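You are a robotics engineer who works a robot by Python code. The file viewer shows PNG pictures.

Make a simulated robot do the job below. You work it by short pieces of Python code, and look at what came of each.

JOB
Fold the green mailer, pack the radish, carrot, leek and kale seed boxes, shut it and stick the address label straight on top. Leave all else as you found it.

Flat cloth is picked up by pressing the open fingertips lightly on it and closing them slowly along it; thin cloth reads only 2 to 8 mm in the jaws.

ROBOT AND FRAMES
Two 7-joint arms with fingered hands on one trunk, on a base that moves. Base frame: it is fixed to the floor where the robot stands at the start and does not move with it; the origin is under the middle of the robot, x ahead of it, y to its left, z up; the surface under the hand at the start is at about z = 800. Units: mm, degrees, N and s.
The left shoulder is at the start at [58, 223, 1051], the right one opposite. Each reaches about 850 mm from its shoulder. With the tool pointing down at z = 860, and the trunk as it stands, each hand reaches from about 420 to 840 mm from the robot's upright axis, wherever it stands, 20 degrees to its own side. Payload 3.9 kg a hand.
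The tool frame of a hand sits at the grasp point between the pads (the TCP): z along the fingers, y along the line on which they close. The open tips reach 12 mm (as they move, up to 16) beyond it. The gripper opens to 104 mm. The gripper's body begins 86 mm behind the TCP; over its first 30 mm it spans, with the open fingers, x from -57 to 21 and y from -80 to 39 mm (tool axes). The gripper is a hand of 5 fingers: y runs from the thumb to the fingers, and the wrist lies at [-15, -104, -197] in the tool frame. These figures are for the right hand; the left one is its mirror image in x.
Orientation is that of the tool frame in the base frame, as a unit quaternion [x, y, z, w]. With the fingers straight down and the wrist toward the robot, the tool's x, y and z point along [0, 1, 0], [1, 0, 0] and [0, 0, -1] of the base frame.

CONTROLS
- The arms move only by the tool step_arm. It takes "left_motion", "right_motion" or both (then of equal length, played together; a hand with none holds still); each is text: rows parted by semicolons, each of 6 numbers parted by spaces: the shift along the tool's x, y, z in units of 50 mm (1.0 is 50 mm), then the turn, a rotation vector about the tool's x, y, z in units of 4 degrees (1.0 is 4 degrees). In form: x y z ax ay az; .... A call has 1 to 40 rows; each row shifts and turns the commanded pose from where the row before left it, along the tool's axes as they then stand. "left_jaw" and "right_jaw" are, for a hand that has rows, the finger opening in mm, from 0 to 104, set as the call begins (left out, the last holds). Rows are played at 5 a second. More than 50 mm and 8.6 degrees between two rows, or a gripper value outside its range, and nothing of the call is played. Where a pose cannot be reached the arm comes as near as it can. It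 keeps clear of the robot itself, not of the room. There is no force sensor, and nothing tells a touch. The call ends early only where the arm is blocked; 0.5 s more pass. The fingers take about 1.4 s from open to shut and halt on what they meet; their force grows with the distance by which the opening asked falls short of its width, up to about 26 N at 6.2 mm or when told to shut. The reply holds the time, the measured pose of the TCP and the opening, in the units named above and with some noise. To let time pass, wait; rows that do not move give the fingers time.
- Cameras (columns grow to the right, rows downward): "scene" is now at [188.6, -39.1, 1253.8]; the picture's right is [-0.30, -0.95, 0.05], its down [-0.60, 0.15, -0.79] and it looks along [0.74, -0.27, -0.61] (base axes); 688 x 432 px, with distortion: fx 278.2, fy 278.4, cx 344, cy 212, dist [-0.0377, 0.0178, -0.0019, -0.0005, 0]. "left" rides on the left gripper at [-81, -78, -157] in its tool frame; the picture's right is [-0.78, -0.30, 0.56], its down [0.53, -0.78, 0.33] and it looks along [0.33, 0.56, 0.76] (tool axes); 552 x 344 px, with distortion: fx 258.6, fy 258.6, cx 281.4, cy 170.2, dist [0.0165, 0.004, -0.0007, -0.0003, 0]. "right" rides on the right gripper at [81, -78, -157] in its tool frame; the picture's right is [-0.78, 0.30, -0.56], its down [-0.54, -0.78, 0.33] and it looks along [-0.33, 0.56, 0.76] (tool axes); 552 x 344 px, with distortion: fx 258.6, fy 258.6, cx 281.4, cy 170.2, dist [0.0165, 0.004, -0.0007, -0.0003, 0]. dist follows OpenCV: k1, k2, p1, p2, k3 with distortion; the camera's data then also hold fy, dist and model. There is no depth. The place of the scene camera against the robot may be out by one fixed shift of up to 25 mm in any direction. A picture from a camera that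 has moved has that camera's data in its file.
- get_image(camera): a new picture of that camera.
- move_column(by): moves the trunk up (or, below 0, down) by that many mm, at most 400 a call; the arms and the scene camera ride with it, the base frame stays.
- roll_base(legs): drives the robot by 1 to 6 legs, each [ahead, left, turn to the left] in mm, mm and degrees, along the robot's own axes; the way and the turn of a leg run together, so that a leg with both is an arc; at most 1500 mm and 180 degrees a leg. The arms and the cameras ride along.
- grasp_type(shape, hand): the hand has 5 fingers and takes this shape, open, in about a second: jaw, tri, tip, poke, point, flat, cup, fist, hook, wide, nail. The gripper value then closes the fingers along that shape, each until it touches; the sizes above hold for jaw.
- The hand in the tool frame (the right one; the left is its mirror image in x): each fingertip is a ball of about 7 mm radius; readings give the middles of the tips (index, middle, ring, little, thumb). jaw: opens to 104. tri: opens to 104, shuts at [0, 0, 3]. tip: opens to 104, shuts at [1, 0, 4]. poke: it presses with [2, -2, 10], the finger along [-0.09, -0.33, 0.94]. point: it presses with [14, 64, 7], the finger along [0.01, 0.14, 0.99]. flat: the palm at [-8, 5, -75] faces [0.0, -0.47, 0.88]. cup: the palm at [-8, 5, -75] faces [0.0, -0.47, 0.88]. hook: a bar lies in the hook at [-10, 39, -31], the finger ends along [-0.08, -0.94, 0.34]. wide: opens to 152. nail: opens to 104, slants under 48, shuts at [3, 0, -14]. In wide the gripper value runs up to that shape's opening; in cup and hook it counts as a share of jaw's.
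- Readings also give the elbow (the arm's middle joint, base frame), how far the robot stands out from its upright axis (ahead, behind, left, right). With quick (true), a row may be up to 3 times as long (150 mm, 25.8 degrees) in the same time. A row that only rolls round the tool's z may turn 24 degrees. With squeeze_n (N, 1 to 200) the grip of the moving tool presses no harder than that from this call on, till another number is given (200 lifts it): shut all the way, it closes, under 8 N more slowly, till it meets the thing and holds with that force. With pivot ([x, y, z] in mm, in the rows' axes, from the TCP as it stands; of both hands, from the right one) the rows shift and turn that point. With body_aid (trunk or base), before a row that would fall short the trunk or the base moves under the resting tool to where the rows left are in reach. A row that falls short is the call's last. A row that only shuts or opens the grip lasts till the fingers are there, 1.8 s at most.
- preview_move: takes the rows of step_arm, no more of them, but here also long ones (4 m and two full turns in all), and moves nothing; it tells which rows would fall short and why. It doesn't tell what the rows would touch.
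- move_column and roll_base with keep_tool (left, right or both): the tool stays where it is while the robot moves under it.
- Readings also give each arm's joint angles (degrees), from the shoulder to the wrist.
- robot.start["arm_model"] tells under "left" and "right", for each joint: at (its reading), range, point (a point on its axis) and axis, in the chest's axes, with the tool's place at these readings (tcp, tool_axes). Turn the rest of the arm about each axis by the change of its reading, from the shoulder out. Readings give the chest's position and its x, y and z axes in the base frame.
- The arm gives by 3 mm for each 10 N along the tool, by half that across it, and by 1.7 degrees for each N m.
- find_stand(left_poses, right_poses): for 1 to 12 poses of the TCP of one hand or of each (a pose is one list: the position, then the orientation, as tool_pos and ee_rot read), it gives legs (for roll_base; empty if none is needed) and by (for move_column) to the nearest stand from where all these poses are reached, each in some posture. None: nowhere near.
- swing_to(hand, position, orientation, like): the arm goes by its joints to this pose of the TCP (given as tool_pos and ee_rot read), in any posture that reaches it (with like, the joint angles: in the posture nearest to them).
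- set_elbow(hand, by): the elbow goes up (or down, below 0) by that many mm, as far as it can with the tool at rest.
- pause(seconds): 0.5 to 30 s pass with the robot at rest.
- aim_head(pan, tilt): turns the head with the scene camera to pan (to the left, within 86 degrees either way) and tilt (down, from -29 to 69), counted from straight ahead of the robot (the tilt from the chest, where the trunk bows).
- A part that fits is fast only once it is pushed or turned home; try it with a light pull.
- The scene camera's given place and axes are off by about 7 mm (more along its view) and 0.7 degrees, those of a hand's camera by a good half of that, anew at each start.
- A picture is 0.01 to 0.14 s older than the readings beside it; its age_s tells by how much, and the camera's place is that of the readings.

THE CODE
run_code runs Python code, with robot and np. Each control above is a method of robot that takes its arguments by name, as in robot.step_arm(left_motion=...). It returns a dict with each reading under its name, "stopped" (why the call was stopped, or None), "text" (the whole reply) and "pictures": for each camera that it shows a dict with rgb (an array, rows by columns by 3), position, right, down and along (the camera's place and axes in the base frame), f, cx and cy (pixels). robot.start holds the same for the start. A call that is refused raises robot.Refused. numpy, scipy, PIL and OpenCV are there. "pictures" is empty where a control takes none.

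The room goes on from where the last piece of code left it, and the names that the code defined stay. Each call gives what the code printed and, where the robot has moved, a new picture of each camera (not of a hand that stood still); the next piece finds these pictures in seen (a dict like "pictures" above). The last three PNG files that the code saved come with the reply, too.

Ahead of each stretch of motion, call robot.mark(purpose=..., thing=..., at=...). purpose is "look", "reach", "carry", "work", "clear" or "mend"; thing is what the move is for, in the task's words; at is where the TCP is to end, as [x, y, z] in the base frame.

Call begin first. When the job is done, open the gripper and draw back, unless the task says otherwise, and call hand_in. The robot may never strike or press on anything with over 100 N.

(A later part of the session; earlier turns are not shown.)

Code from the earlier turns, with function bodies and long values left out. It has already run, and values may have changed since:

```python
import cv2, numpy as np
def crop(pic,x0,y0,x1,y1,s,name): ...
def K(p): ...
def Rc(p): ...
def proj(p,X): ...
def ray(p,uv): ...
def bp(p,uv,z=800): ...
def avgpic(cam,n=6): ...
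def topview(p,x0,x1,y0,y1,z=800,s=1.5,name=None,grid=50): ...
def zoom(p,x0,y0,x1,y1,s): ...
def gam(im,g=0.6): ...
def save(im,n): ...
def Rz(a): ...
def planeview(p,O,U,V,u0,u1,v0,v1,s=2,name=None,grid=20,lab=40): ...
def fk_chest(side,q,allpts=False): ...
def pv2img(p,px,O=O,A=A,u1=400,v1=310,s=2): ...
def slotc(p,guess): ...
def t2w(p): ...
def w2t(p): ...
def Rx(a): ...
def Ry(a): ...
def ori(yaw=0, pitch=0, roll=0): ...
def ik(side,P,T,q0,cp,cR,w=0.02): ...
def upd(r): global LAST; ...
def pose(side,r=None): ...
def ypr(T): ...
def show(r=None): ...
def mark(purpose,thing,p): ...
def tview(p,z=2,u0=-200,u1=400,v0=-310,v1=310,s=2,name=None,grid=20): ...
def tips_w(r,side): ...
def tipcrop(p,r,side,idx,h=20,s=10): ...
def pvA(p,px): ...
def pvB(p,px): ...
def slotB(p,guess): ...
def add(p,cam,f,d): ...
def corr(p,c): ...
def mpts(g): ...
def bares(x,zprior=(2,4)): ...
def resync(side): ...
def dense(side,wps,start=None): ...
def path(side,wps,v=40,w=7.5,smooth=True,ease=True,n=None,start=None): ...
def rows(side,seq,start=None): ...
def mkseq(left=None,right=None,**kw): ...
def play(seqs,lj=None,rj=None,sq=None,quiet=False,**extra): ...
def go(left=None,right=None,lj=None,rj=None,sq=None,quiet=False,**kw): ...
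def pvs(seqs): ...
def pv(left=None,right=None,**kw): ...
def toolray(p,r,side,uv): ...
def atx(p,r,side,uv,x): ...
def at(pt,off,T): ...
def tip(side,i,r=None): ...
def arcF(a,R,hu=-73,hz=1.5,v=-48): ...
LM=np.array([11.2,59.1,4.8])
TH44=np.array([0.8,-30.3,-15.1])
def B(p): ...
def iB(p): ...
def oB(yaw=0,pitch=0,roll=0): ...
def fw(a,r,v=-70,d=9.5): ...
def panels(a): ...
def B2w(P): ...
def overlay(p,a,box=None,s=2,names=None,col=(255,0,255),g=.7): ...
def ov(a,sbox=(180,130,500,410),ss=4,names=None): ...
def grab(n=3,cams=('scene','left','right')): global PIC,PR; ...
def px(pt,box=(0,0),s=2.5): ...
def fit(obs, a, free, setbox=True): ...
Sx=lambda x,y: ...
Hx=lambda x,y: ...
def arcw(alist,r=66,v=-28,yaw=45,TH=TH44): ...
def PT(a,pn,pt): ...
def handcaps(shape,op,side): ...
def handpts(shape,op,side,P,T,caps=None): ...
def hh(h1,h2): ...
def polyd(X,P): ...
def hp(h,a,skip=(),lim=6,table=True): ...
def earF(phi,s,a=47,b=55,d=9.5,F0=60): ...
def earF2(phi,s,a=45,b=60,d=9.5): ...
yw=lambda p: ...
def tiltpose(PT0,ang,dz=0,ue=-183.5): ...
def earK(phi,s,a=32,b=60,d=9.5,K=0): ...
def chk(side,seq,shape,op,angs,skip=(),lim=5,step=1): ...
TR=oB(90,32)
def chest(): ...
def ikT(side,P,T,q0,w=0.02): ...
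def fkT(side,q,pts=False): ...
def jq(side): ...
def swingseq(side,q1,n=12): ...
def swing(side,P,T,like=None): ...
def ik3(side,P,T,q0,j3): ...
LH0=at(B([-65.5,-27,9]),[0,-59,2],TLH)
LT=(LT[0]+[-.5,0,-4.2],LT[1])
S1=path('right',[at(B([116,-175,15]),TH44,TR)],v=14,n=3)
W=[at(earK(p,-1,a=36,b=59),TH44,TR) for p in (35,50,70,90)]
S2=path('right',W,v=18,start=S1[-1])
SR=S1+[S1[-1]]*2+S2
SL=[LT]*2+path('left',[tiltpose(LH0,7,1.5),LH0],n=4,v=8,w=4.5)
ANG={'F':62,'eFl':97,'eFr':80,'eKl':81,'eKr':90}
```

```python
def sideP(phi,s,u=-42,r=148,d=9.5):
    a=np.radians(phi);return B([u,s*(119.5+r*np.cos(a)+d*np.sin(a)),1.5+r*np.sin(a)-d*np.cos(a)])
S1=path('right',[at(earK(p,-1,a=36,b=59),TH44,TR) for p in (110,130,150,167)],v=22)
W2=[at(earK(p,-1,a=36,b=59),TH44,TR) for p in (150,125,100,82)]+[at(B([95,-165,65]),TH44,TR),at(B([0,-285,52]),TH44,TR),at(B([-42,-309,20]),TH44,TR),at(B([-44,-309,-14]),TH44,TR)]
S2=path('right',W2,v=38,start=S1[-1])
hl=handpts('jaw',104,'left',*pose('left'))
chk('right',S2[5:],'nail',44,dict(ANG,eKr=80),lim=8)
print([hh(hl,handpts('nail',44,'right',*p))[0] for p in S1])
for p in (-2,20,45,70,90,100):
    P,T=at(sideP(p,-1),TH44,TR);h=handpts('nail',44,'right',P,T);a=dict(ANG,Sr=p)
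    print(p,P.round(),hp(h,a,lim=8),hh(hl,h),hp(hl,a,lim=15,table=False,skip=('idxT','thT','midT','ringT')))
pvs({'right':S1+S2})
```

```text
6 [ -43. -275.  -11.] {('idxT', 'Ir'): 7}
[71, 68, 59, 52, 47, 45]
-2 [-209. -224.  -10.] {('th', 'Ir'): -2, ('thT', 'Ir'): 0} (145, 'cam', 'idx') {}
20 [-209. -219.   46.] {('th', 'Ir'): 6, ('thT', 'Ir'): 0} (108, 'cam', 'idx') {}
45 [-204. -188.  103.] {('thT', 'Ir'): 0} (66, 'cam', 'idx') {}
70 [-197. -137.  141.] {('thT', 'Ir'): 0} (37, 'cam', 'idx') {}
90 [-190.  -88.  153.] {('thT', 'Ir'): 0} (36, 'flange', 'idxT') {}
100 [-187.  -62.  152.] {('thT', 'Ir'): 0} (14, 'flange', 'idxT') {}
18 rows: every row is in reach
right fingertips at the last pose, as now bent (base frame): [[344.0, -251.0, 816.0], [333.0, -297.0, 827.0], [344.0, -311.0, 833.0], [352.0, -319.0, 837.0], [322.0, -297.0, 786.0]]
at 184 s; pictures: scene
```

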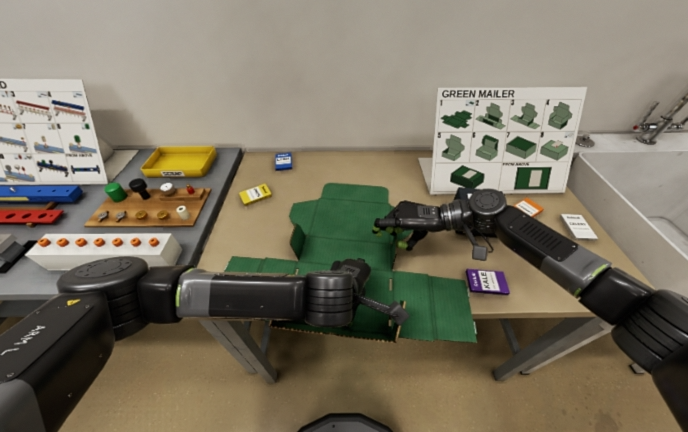

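```python
mark('work','right back ear of the green mailer',S1[-1][0])
play({'right':S1+S2[:3]},quiet=True)
mark('reach','right side wall of the green mailer',S2[-1][0])
play({'right':S2[3:]})
grab(2);ANG['eKr']=82;ov(ANG)
```

```text
right [-215.9 -267.1  -10.6] [82.  32.1  0.1] err [ 1.2 -1.5  0.1] [0.1 0.1 0.1] w 43.9 q [18, 68, -50, 90, 149, -57, -114]
at 193 s; pictures: scene, right, left, a.png, b.png, c.png
```

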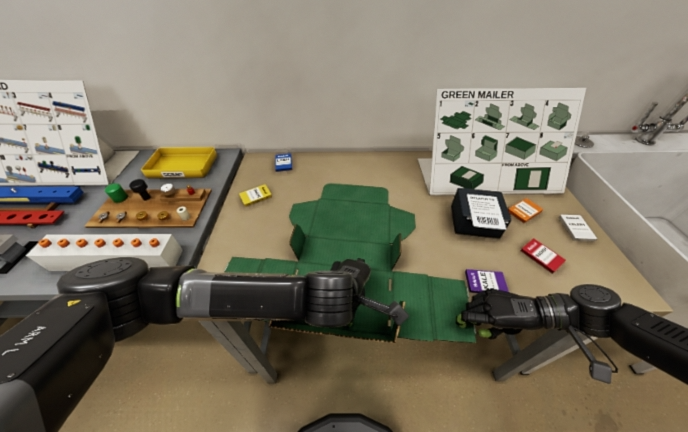

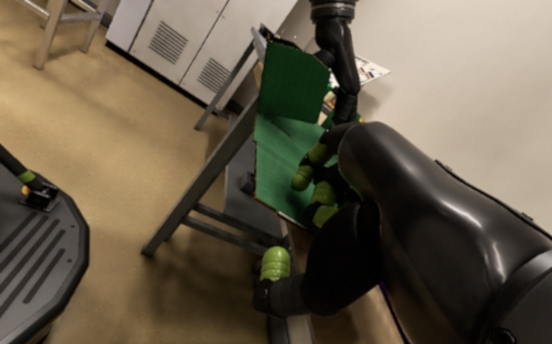

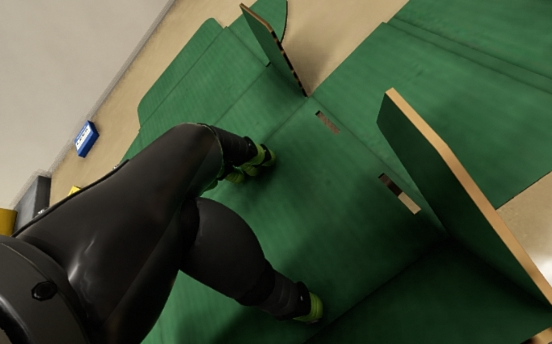

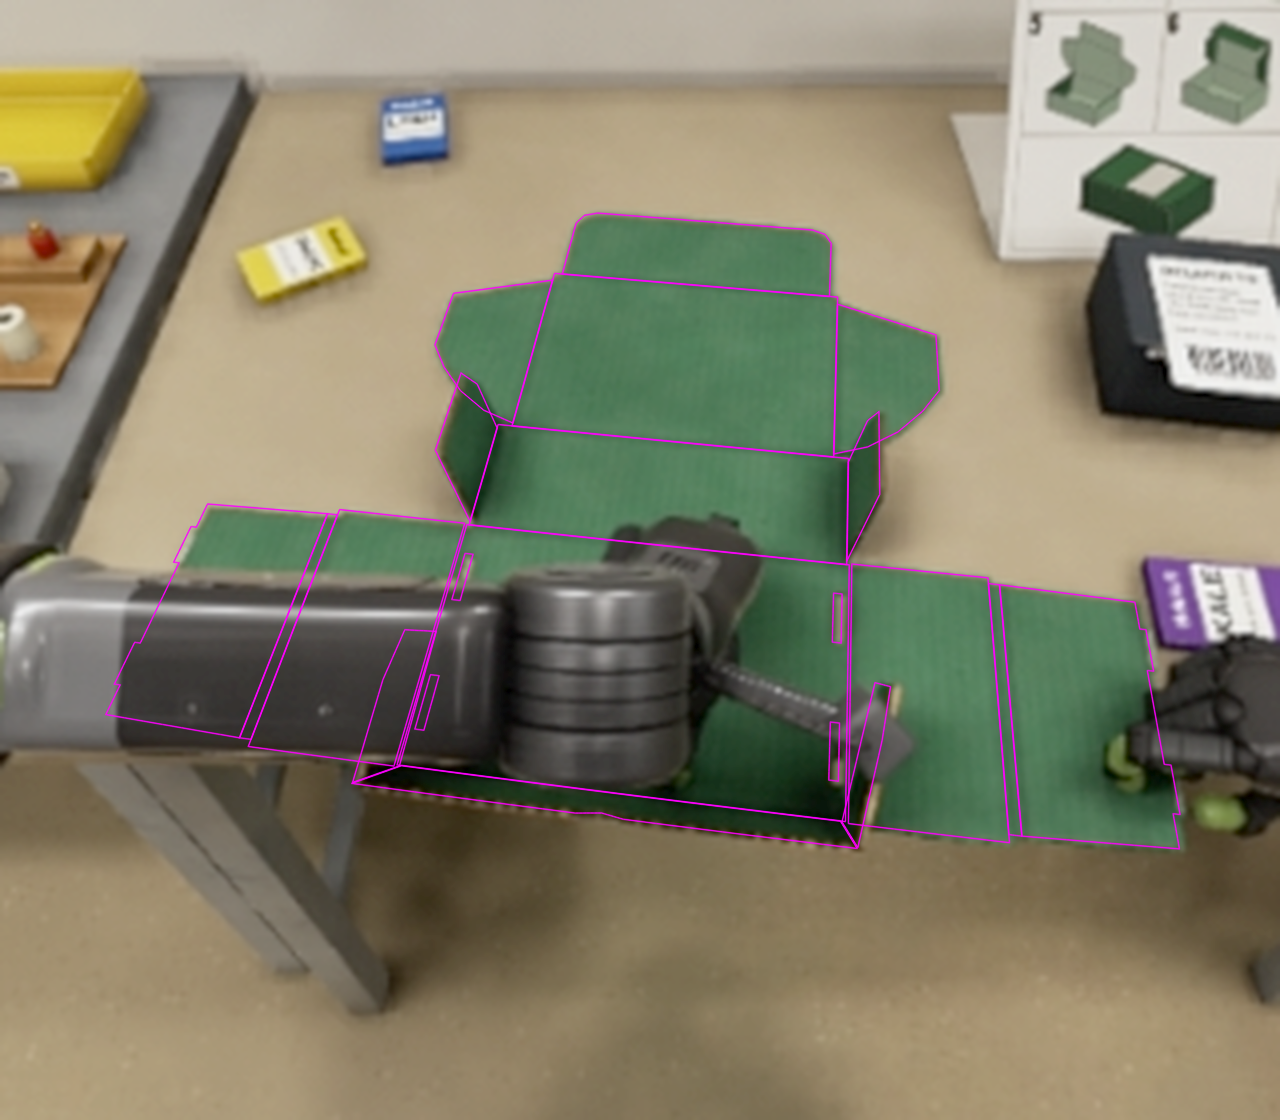

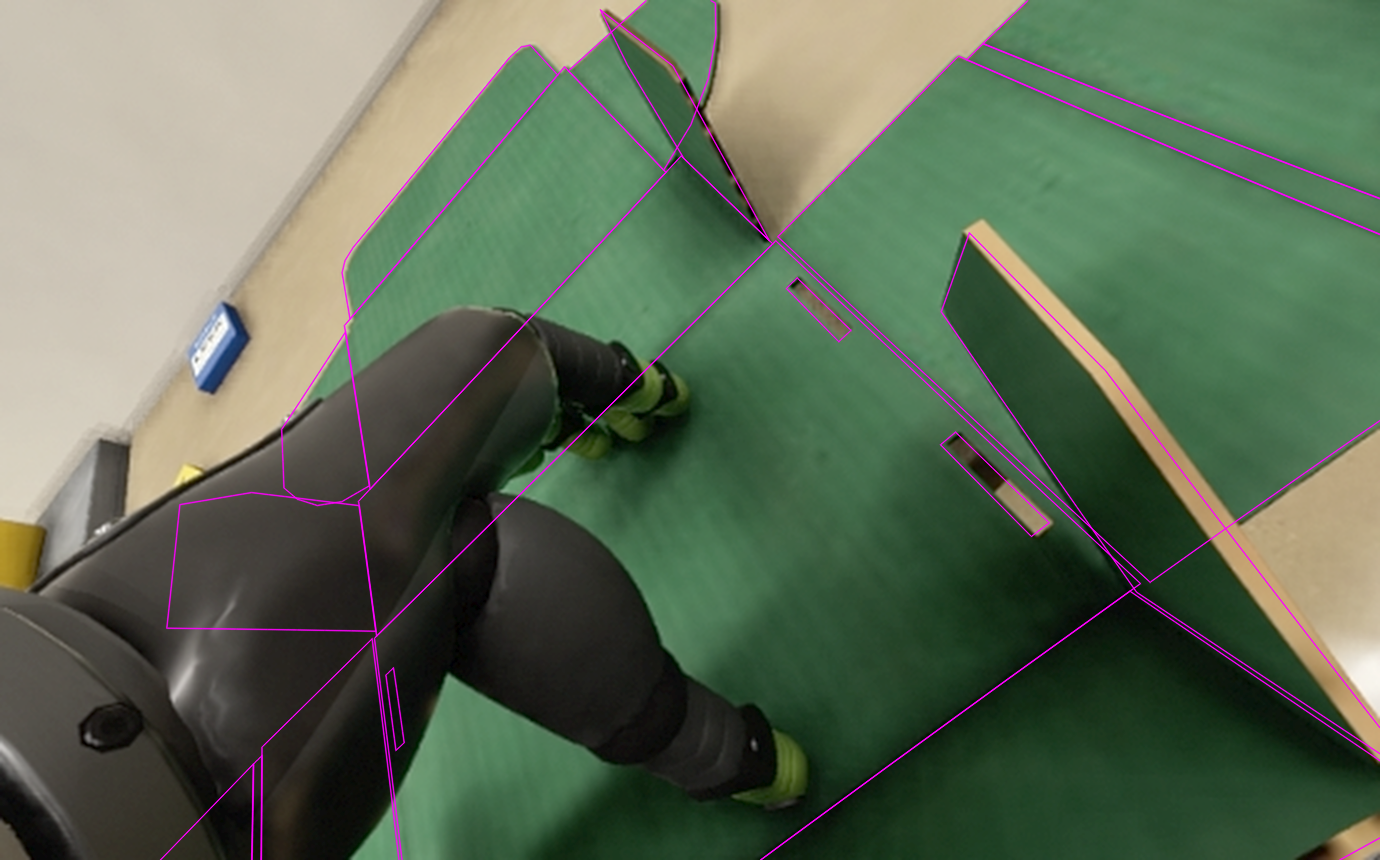

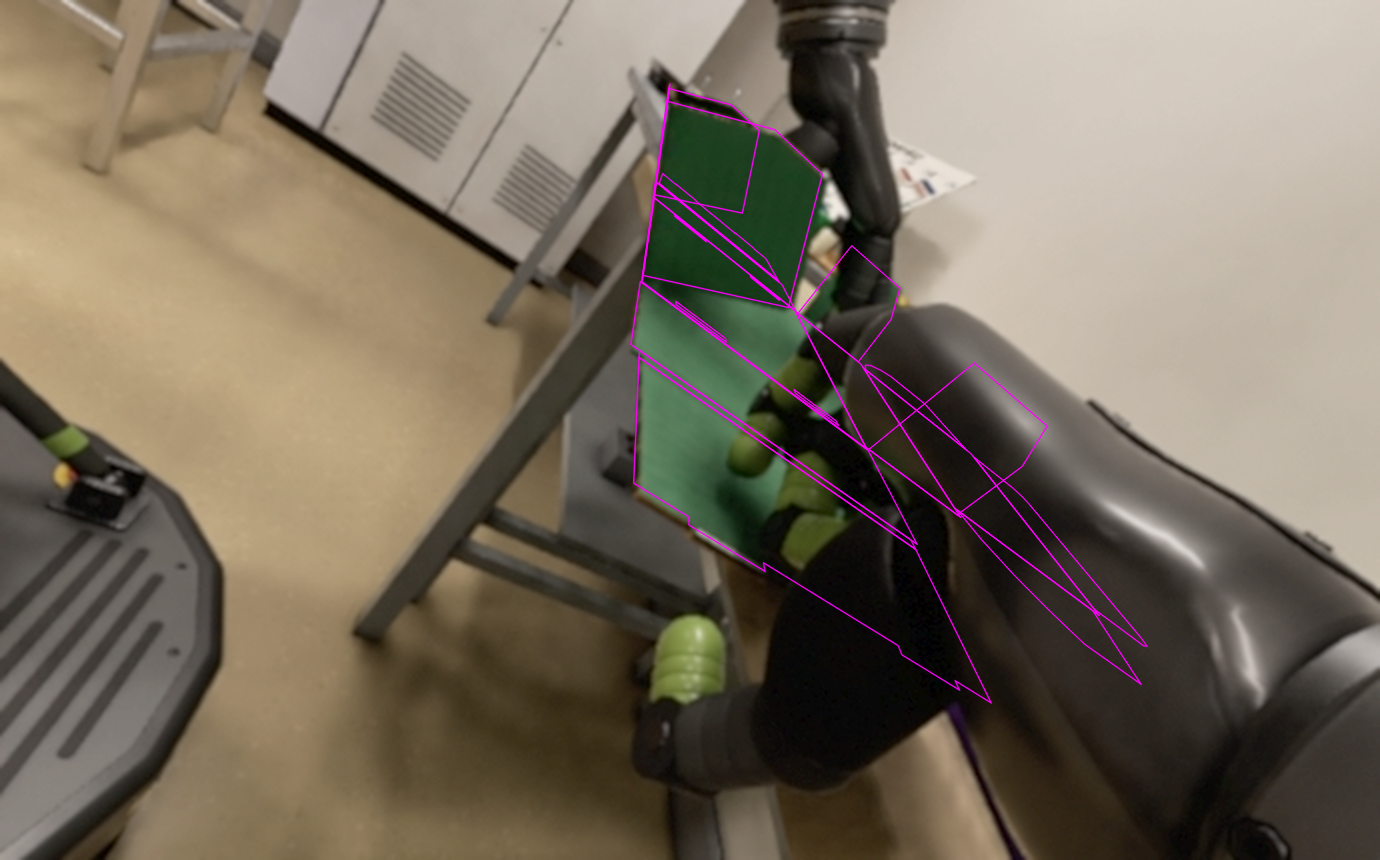

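```python
W=[at(B([-43,-282,-13]),TH44,TR),at(sideP(2,-1,r=153),TH44,TR)]+[at(sideP(p,-1,r=150),TH44,TR) for p in (15,30,45,60,75,90)]
mark('work','right side wall of the green mailer',W[-1][0])
go(None,W,v=24)
grab(2);ANG['Sr']=90;ANG['eFr']=88;ov(ANG)
```

```text
right [-189.6  -90.3  155.9] [82.1 32.1  0.2] err [ 0.5 -2.7  1.1] [0.1 0.2 0.2] w 43.8 q [46, 62, -61, 120, 121, -36, -59]
at 197 s; pictures: scene, right, left, a.png, b.png, c.png
```

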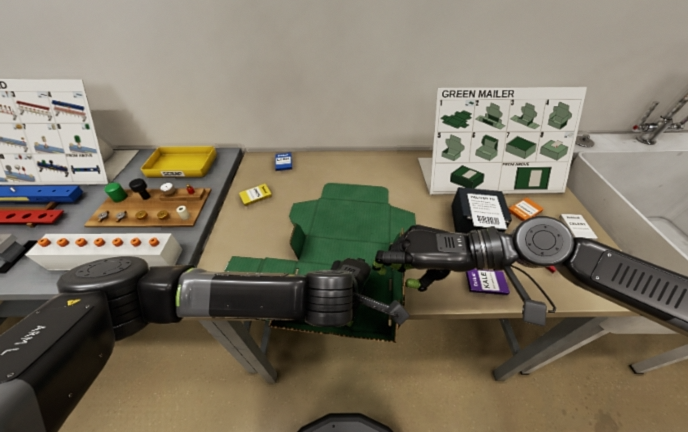

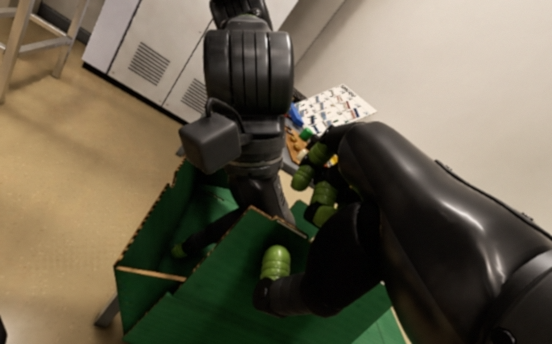

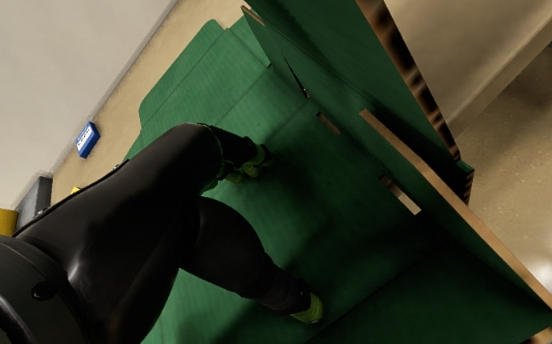

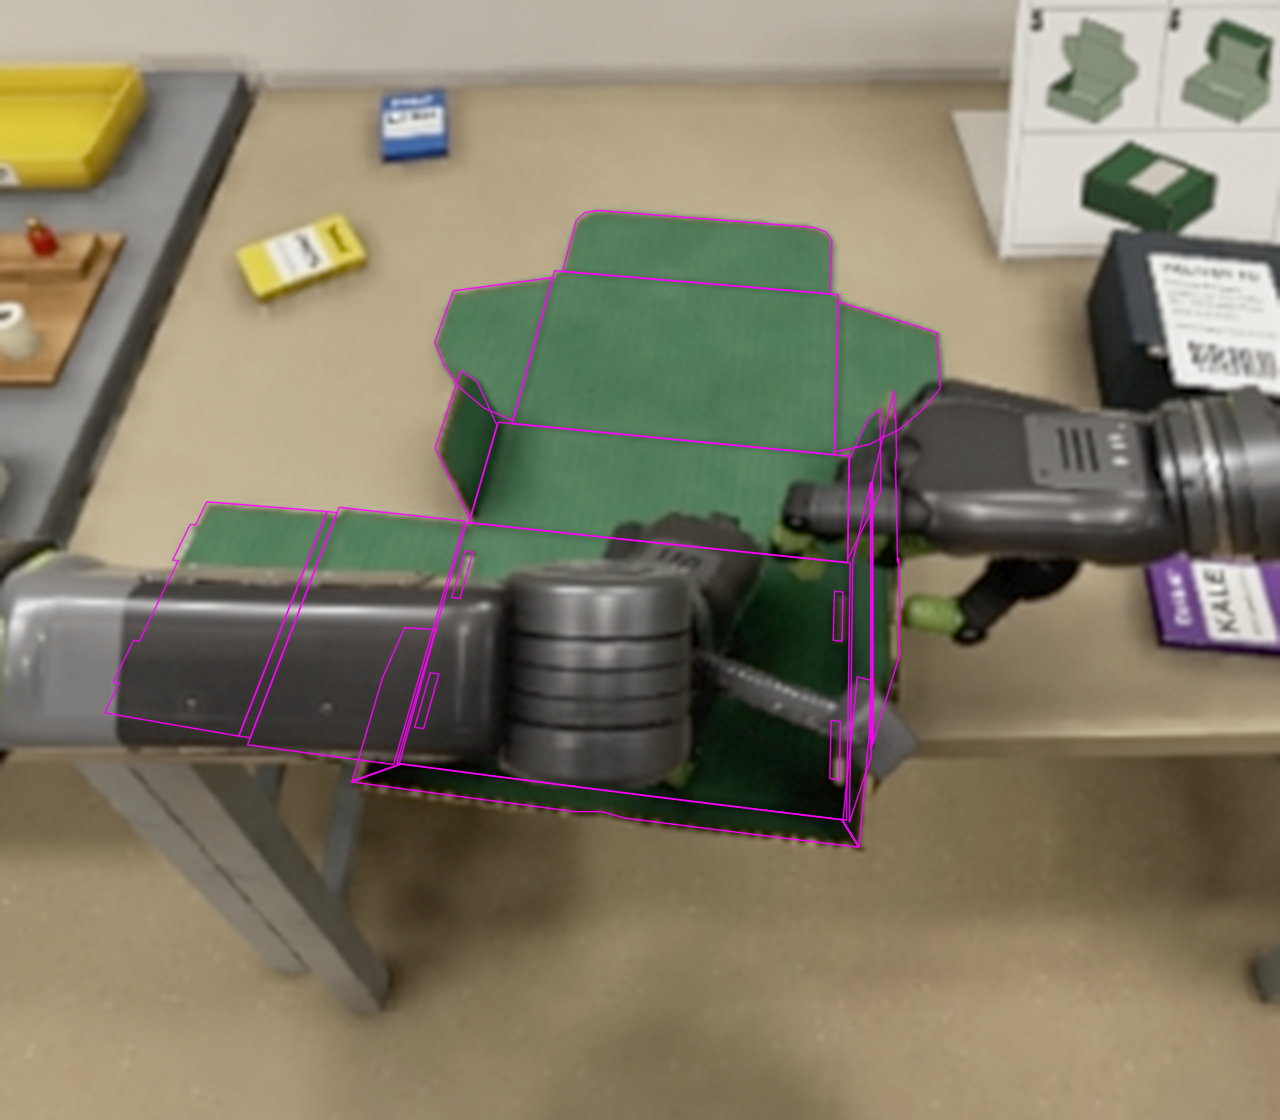

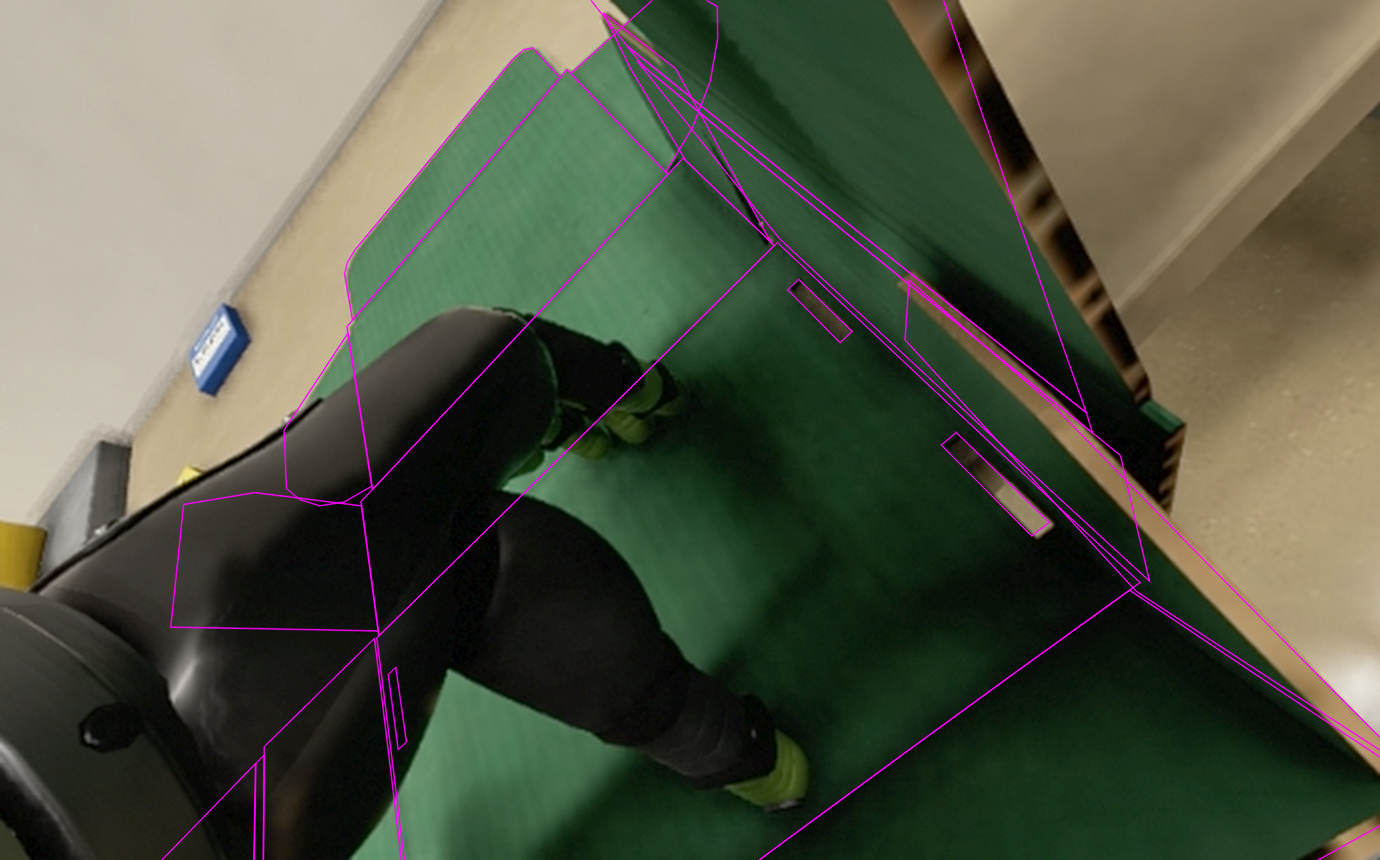

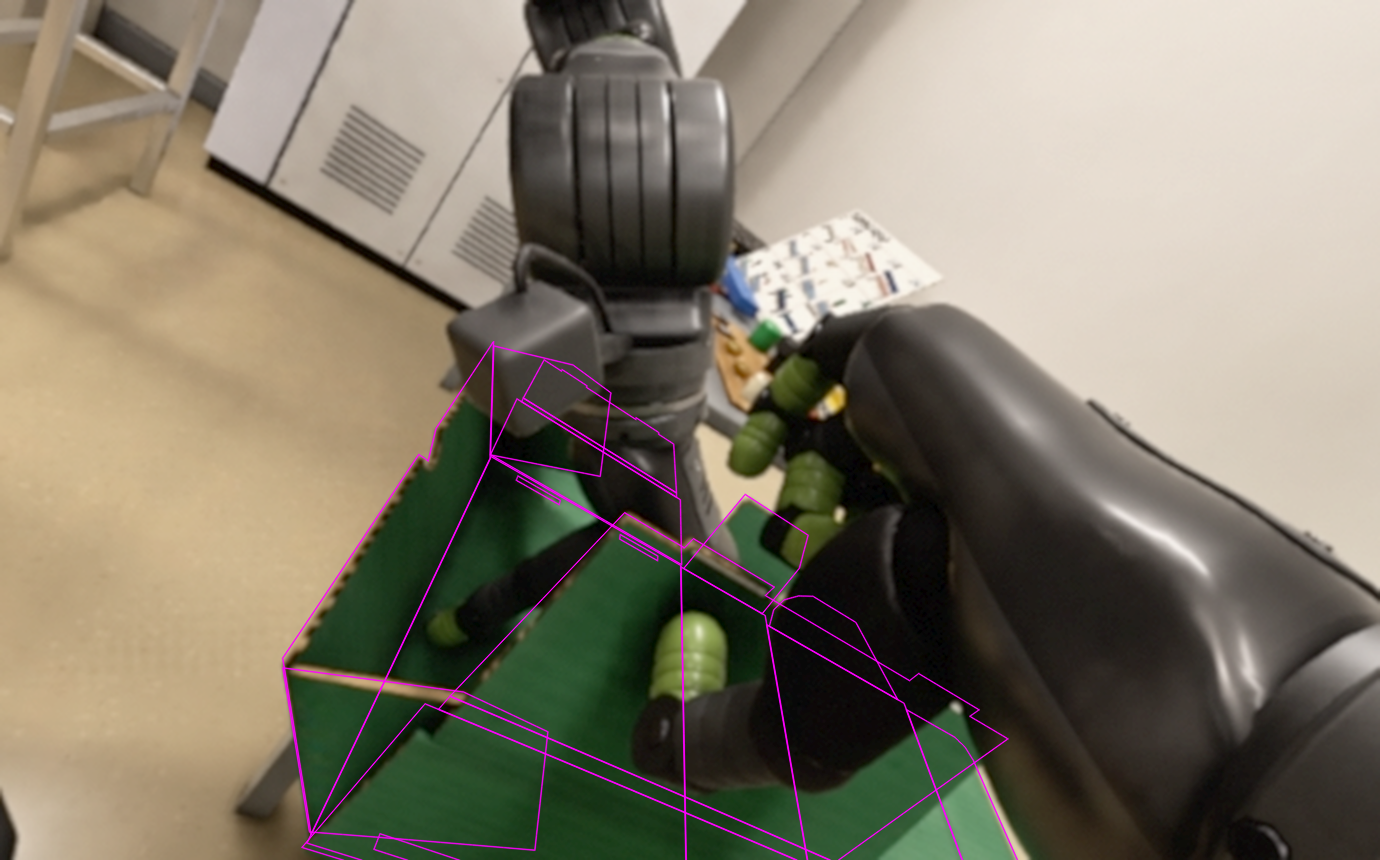

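```python
def pinchK(K,a=45,b=55,s=-1,dz=0):
    k=np.radians(K);P=B([76.5+a*np.cos(k)-b*np.sin(k),s*116.3,1.5+a*np.sin(k)+b*np.cos(k)+dz])
    T=oB(90,0,28-46*np.clip(K/90,0,1.1)**.9);return at(P,[0,0,3],T)
hl=handpts('jaw',104,'left',*pose('left'))
A1=dict(ANG,Sr=42,Gr=4,Ir=4,eFr=82,eKr=90)
q=jq('right')
for K in (0,15,30,45,60,75,90):
    P,T=pinchK(K);h=handpts('jaw',3,'right',P,T);a=dict(A1,K=K)
    q,e=ik3('right',P,T,q,-70)
    print(K,iB(P).round(),hp(h,a,lim=14,skip=[(f,'eKr') for f in ('idxT','thT','midT','ringT','litT','idx','mid','ring','lit','th')]),hh(hl,h),hp(hl,a,lim=12,table=False,skip=[(f,'base') for f in ('idxT','thT','midT','ringT')]),q.round(),round(e,1))
P,T=pinchK(0);PP=(P-T[:,2]*75,T)
W=[at(sideP(p,-1,r=150),TH44,TR) for p in (75,60,45,34)]+[at(sideP(34,-1,r=150)+[0,-38,2],TH44,TR),at(B([-5,-285,165]),TH44,oB(90,22,5)),(PP[0]+[-25,-50,35],oB(90,8,20)),PP]
S=path('right',W,v=36);print(len(S));chk('right',S[5:],'nail',44,A1,lim=12);pvs({'right':S})
```

```text
0 [ 123. -116.   59.] {} (77, 'idx', 'idx') {('thT', 'F'): 5} [ 70.  19. -70.  39. 112. -89. -59.] 0.0
15 [ 107. -116.   69.] {} (65, 'idx', 'idx') {('thT', 'F'): 5} [ 67.  30. -70.  63. 109. -78. -52.] 0.0
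30 [  89. -116.   75.] {} (52, 'idx', 'idx') {('thT', 'F'): 5} [ 65.  37. -70.  79. 103. -70. -47.] 0.0
45 [  70. -116.   75.] {} (40, 'palm', 'idx') {('thT', 'F'): 5} [ 63.  42. -70.  92.  96. -63. -42.] 0.0
60 [  51. -116.   71.] {} (23, 'palm', 'idx') {('thT', 'F'): 5} [ 60.  46. -70. 102.  86. -58. -37.] 0.0
75 [  34. -116.   62.] {} (12, 'palm', 'idx') {('thT', 'F'): 5} [ 56.  49. -70. 111.  75. -53. -32.] 0.0
90 [  21. -116.   49.] {('lit', 'K'): 14, ('litT', 'K'): 11, ('lit', 'L'): 14, ('litT', 'L'): 12, ('litT', 'fr'): 13} (13, 'idx', 'mid') {('thT', 'F'): 5, ('ringT', 'K'): 12, ('litT', 'K'): 9} [ 51.  51. -70. 117.  61. -49. -26.] 0.0
16
0 [ -36. -253.   83.] {('idx', 'Ir'): -3, ('idxT', 'Ir'): -7, ('mid', 'Ir'): 2}
1 [ -28. -254.  115.] {('idxT', 'Ir'): 10}
16 rows: every row is in reach
right fingertips at the last pose, as now bent (base frame): [[605.0, -189.0, 938.0], [613.0, -230.0, 964.0], [628.0, -240.0, 963.0], [638.0, -247.0, 963.0], [580.0, -242.0, 939.0]]
at 197 s; pictures: scene
```

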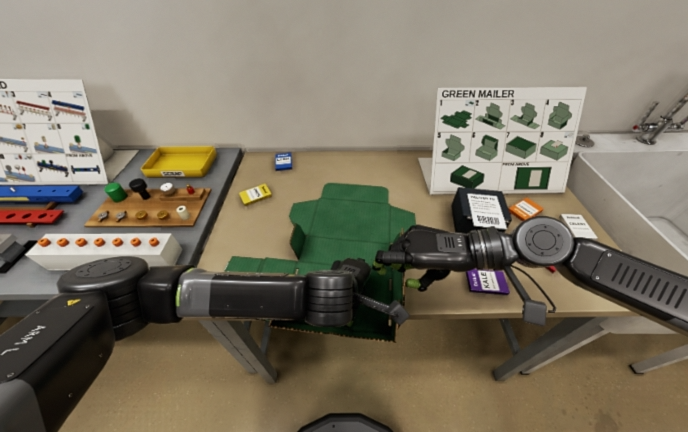

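```python
W=[at(sideP(p,-1,r=150),TH44,TR) for p in (76,62,51)]+[at(sideP(47,-1,r=190),TH44,TR),at(B([20,-240,175]),TH44,oB(90,20,8)),(PP[0]+[-15,-25,25],oB(90,6,22)),PP]
S=path('right',W,v=34);print(len(S));chk('right',S[4:],'nail',44,A1,lim=12)
mark('reach','right back ear of the green mailer',pinchK(0)[0])
play({'right':S})
upd(robot.grasp_type(shape='jaw',hand='right'))
grab(2);ov(dict(A1,eKr=81))
```

```text
14
0 [ -41. -220.  132.] {('thT', 'Ir'): 8}
right [   3.4 -137.8  125.9] [82.2  0.  28. ] err [-0.9 -1.8  0.5] [0.  0.  0.2] w 43.7 q [78, 12, -68, 22, 111, -98, -63]
at 205 s; pictures: scene, right, left, a.png, b.png, c.png
```

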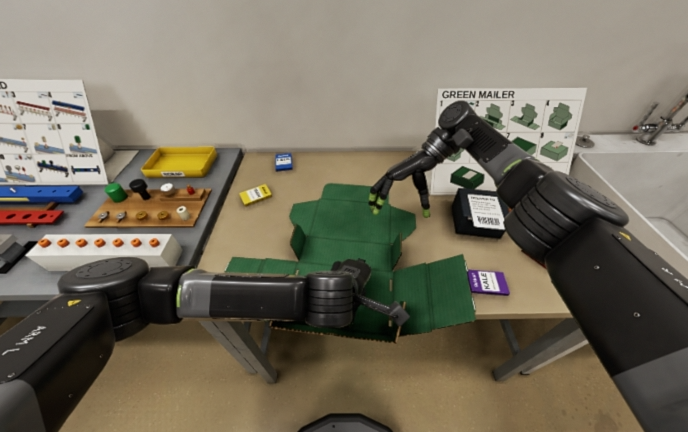

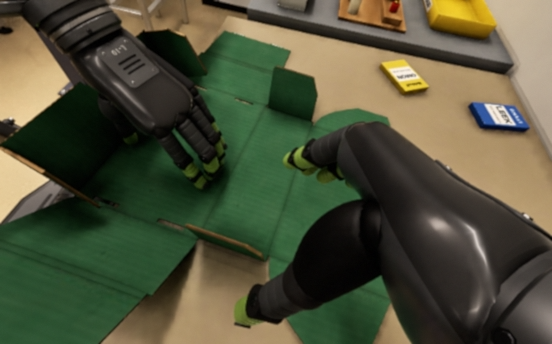

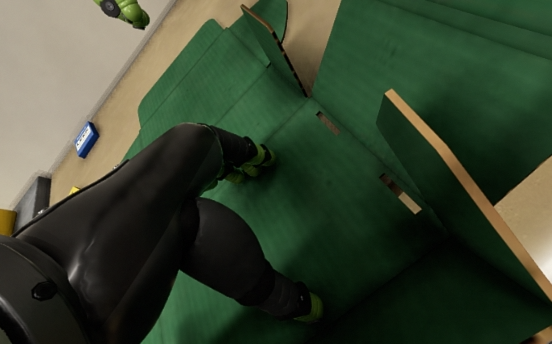

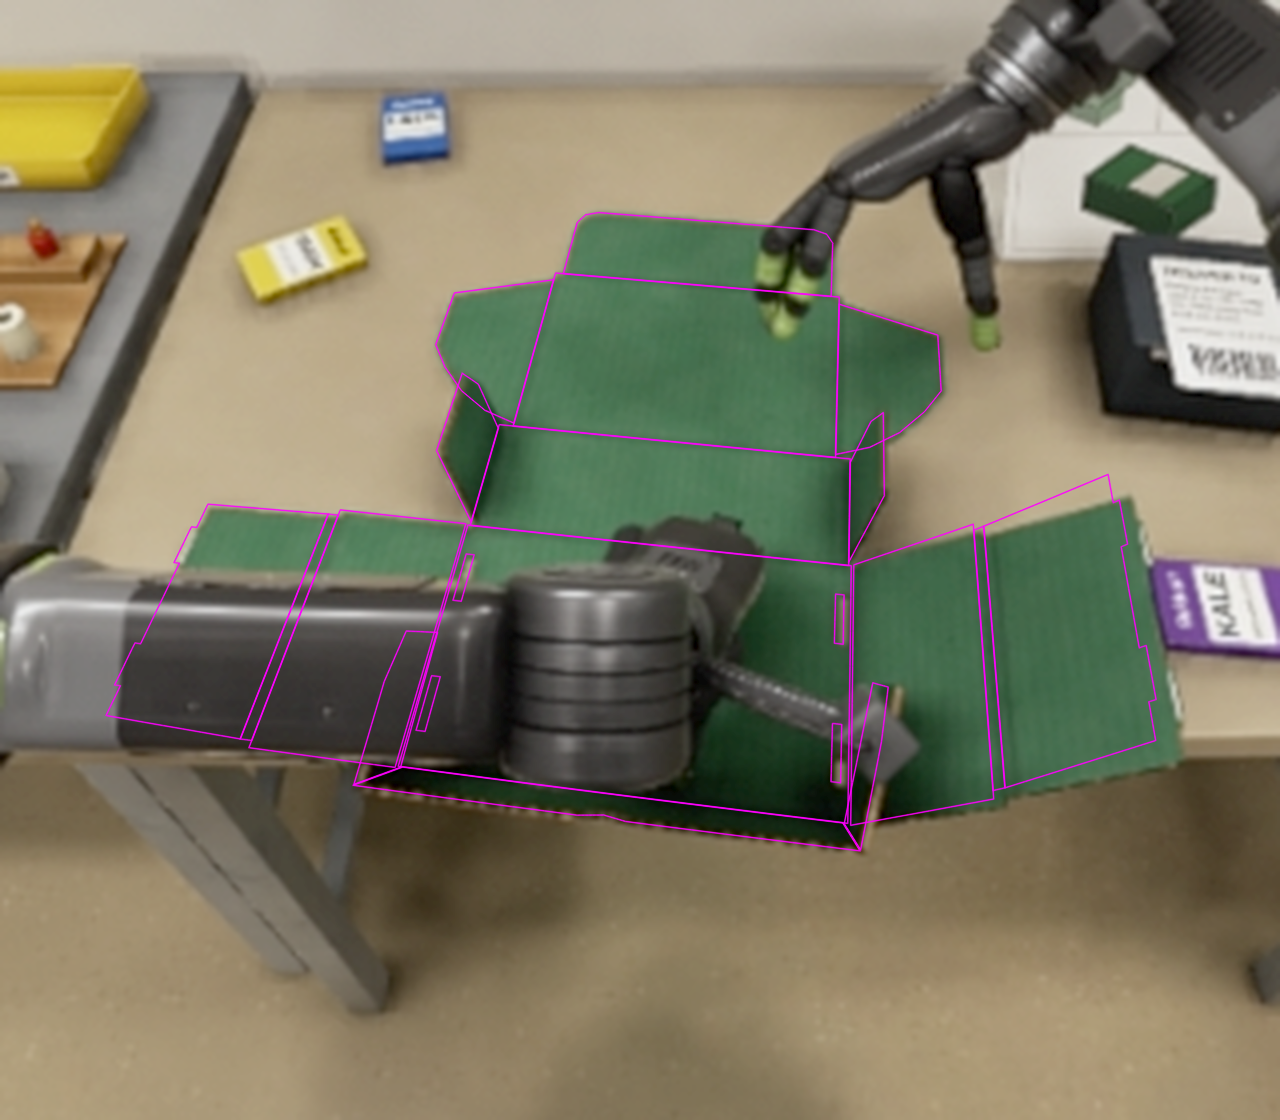

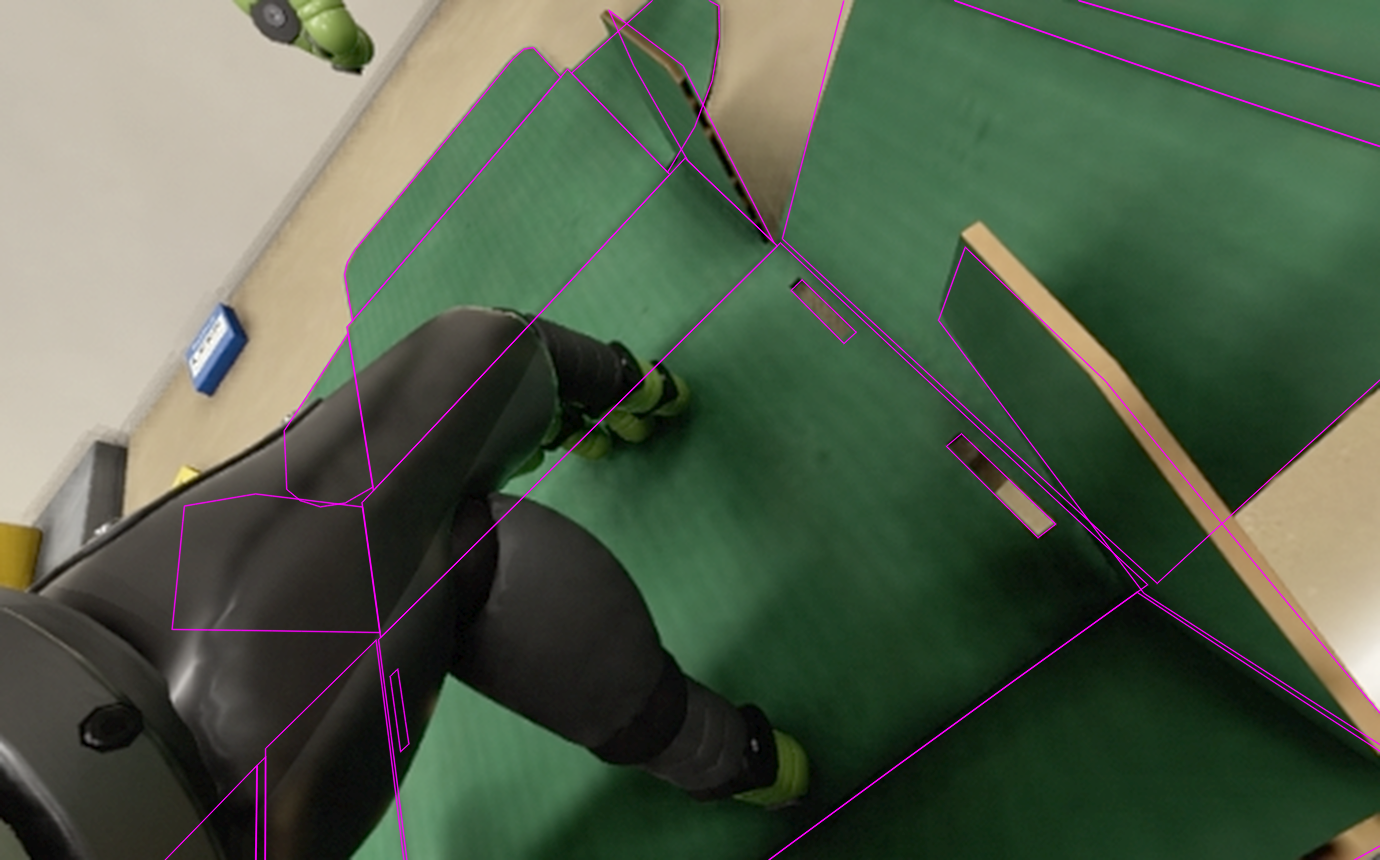

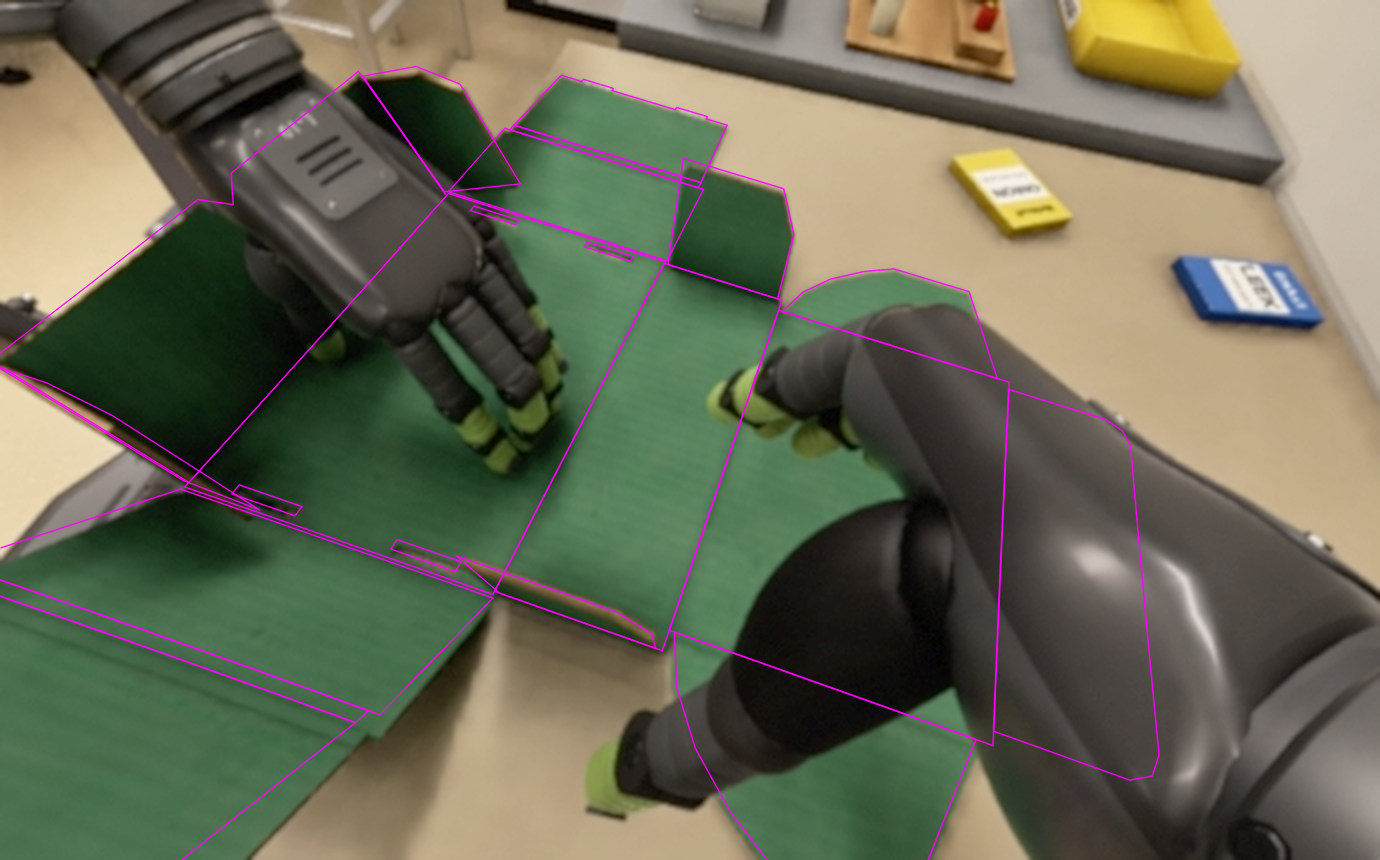

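```python
mark('reach','right back ear of the green mailer',pinchK(0)[0])
go(None,[pinchK(0)],rj=42,v=22,sq=20,quiet=True)
go(None,[pinchK(0)],rj=0,sq=20,n=1)
mark('work','back wall of the green mailer',pinchK(45)[0])
go(None,[pinchK(K) for K in (10,20,32,45)],v=12,w=5)
grab(2);A1=dict(A1,Sr=37,Gr=1,Ir=1,eFr=80,K=45);ov(A1)
```

```text
right [ -31.7 -130.7   59.2] [82.4  0.2 27.8] err [-1.2  0.5  0.1] [ 0.2 -0.2  0.4] w 0.0 q [69, 20, -70, 40, 112, -89, -59]
right [ -84.6 -123.4   73.4] [82.1  0.3  3.5] err [-1.3  0.4 -1.8] [0.3 0.1 0.1] w 0.0 q [64, 42, -71, 92, 96, -63, -42]
at 215 s; pictures: scene, right, a.png, b.png, c.png
```

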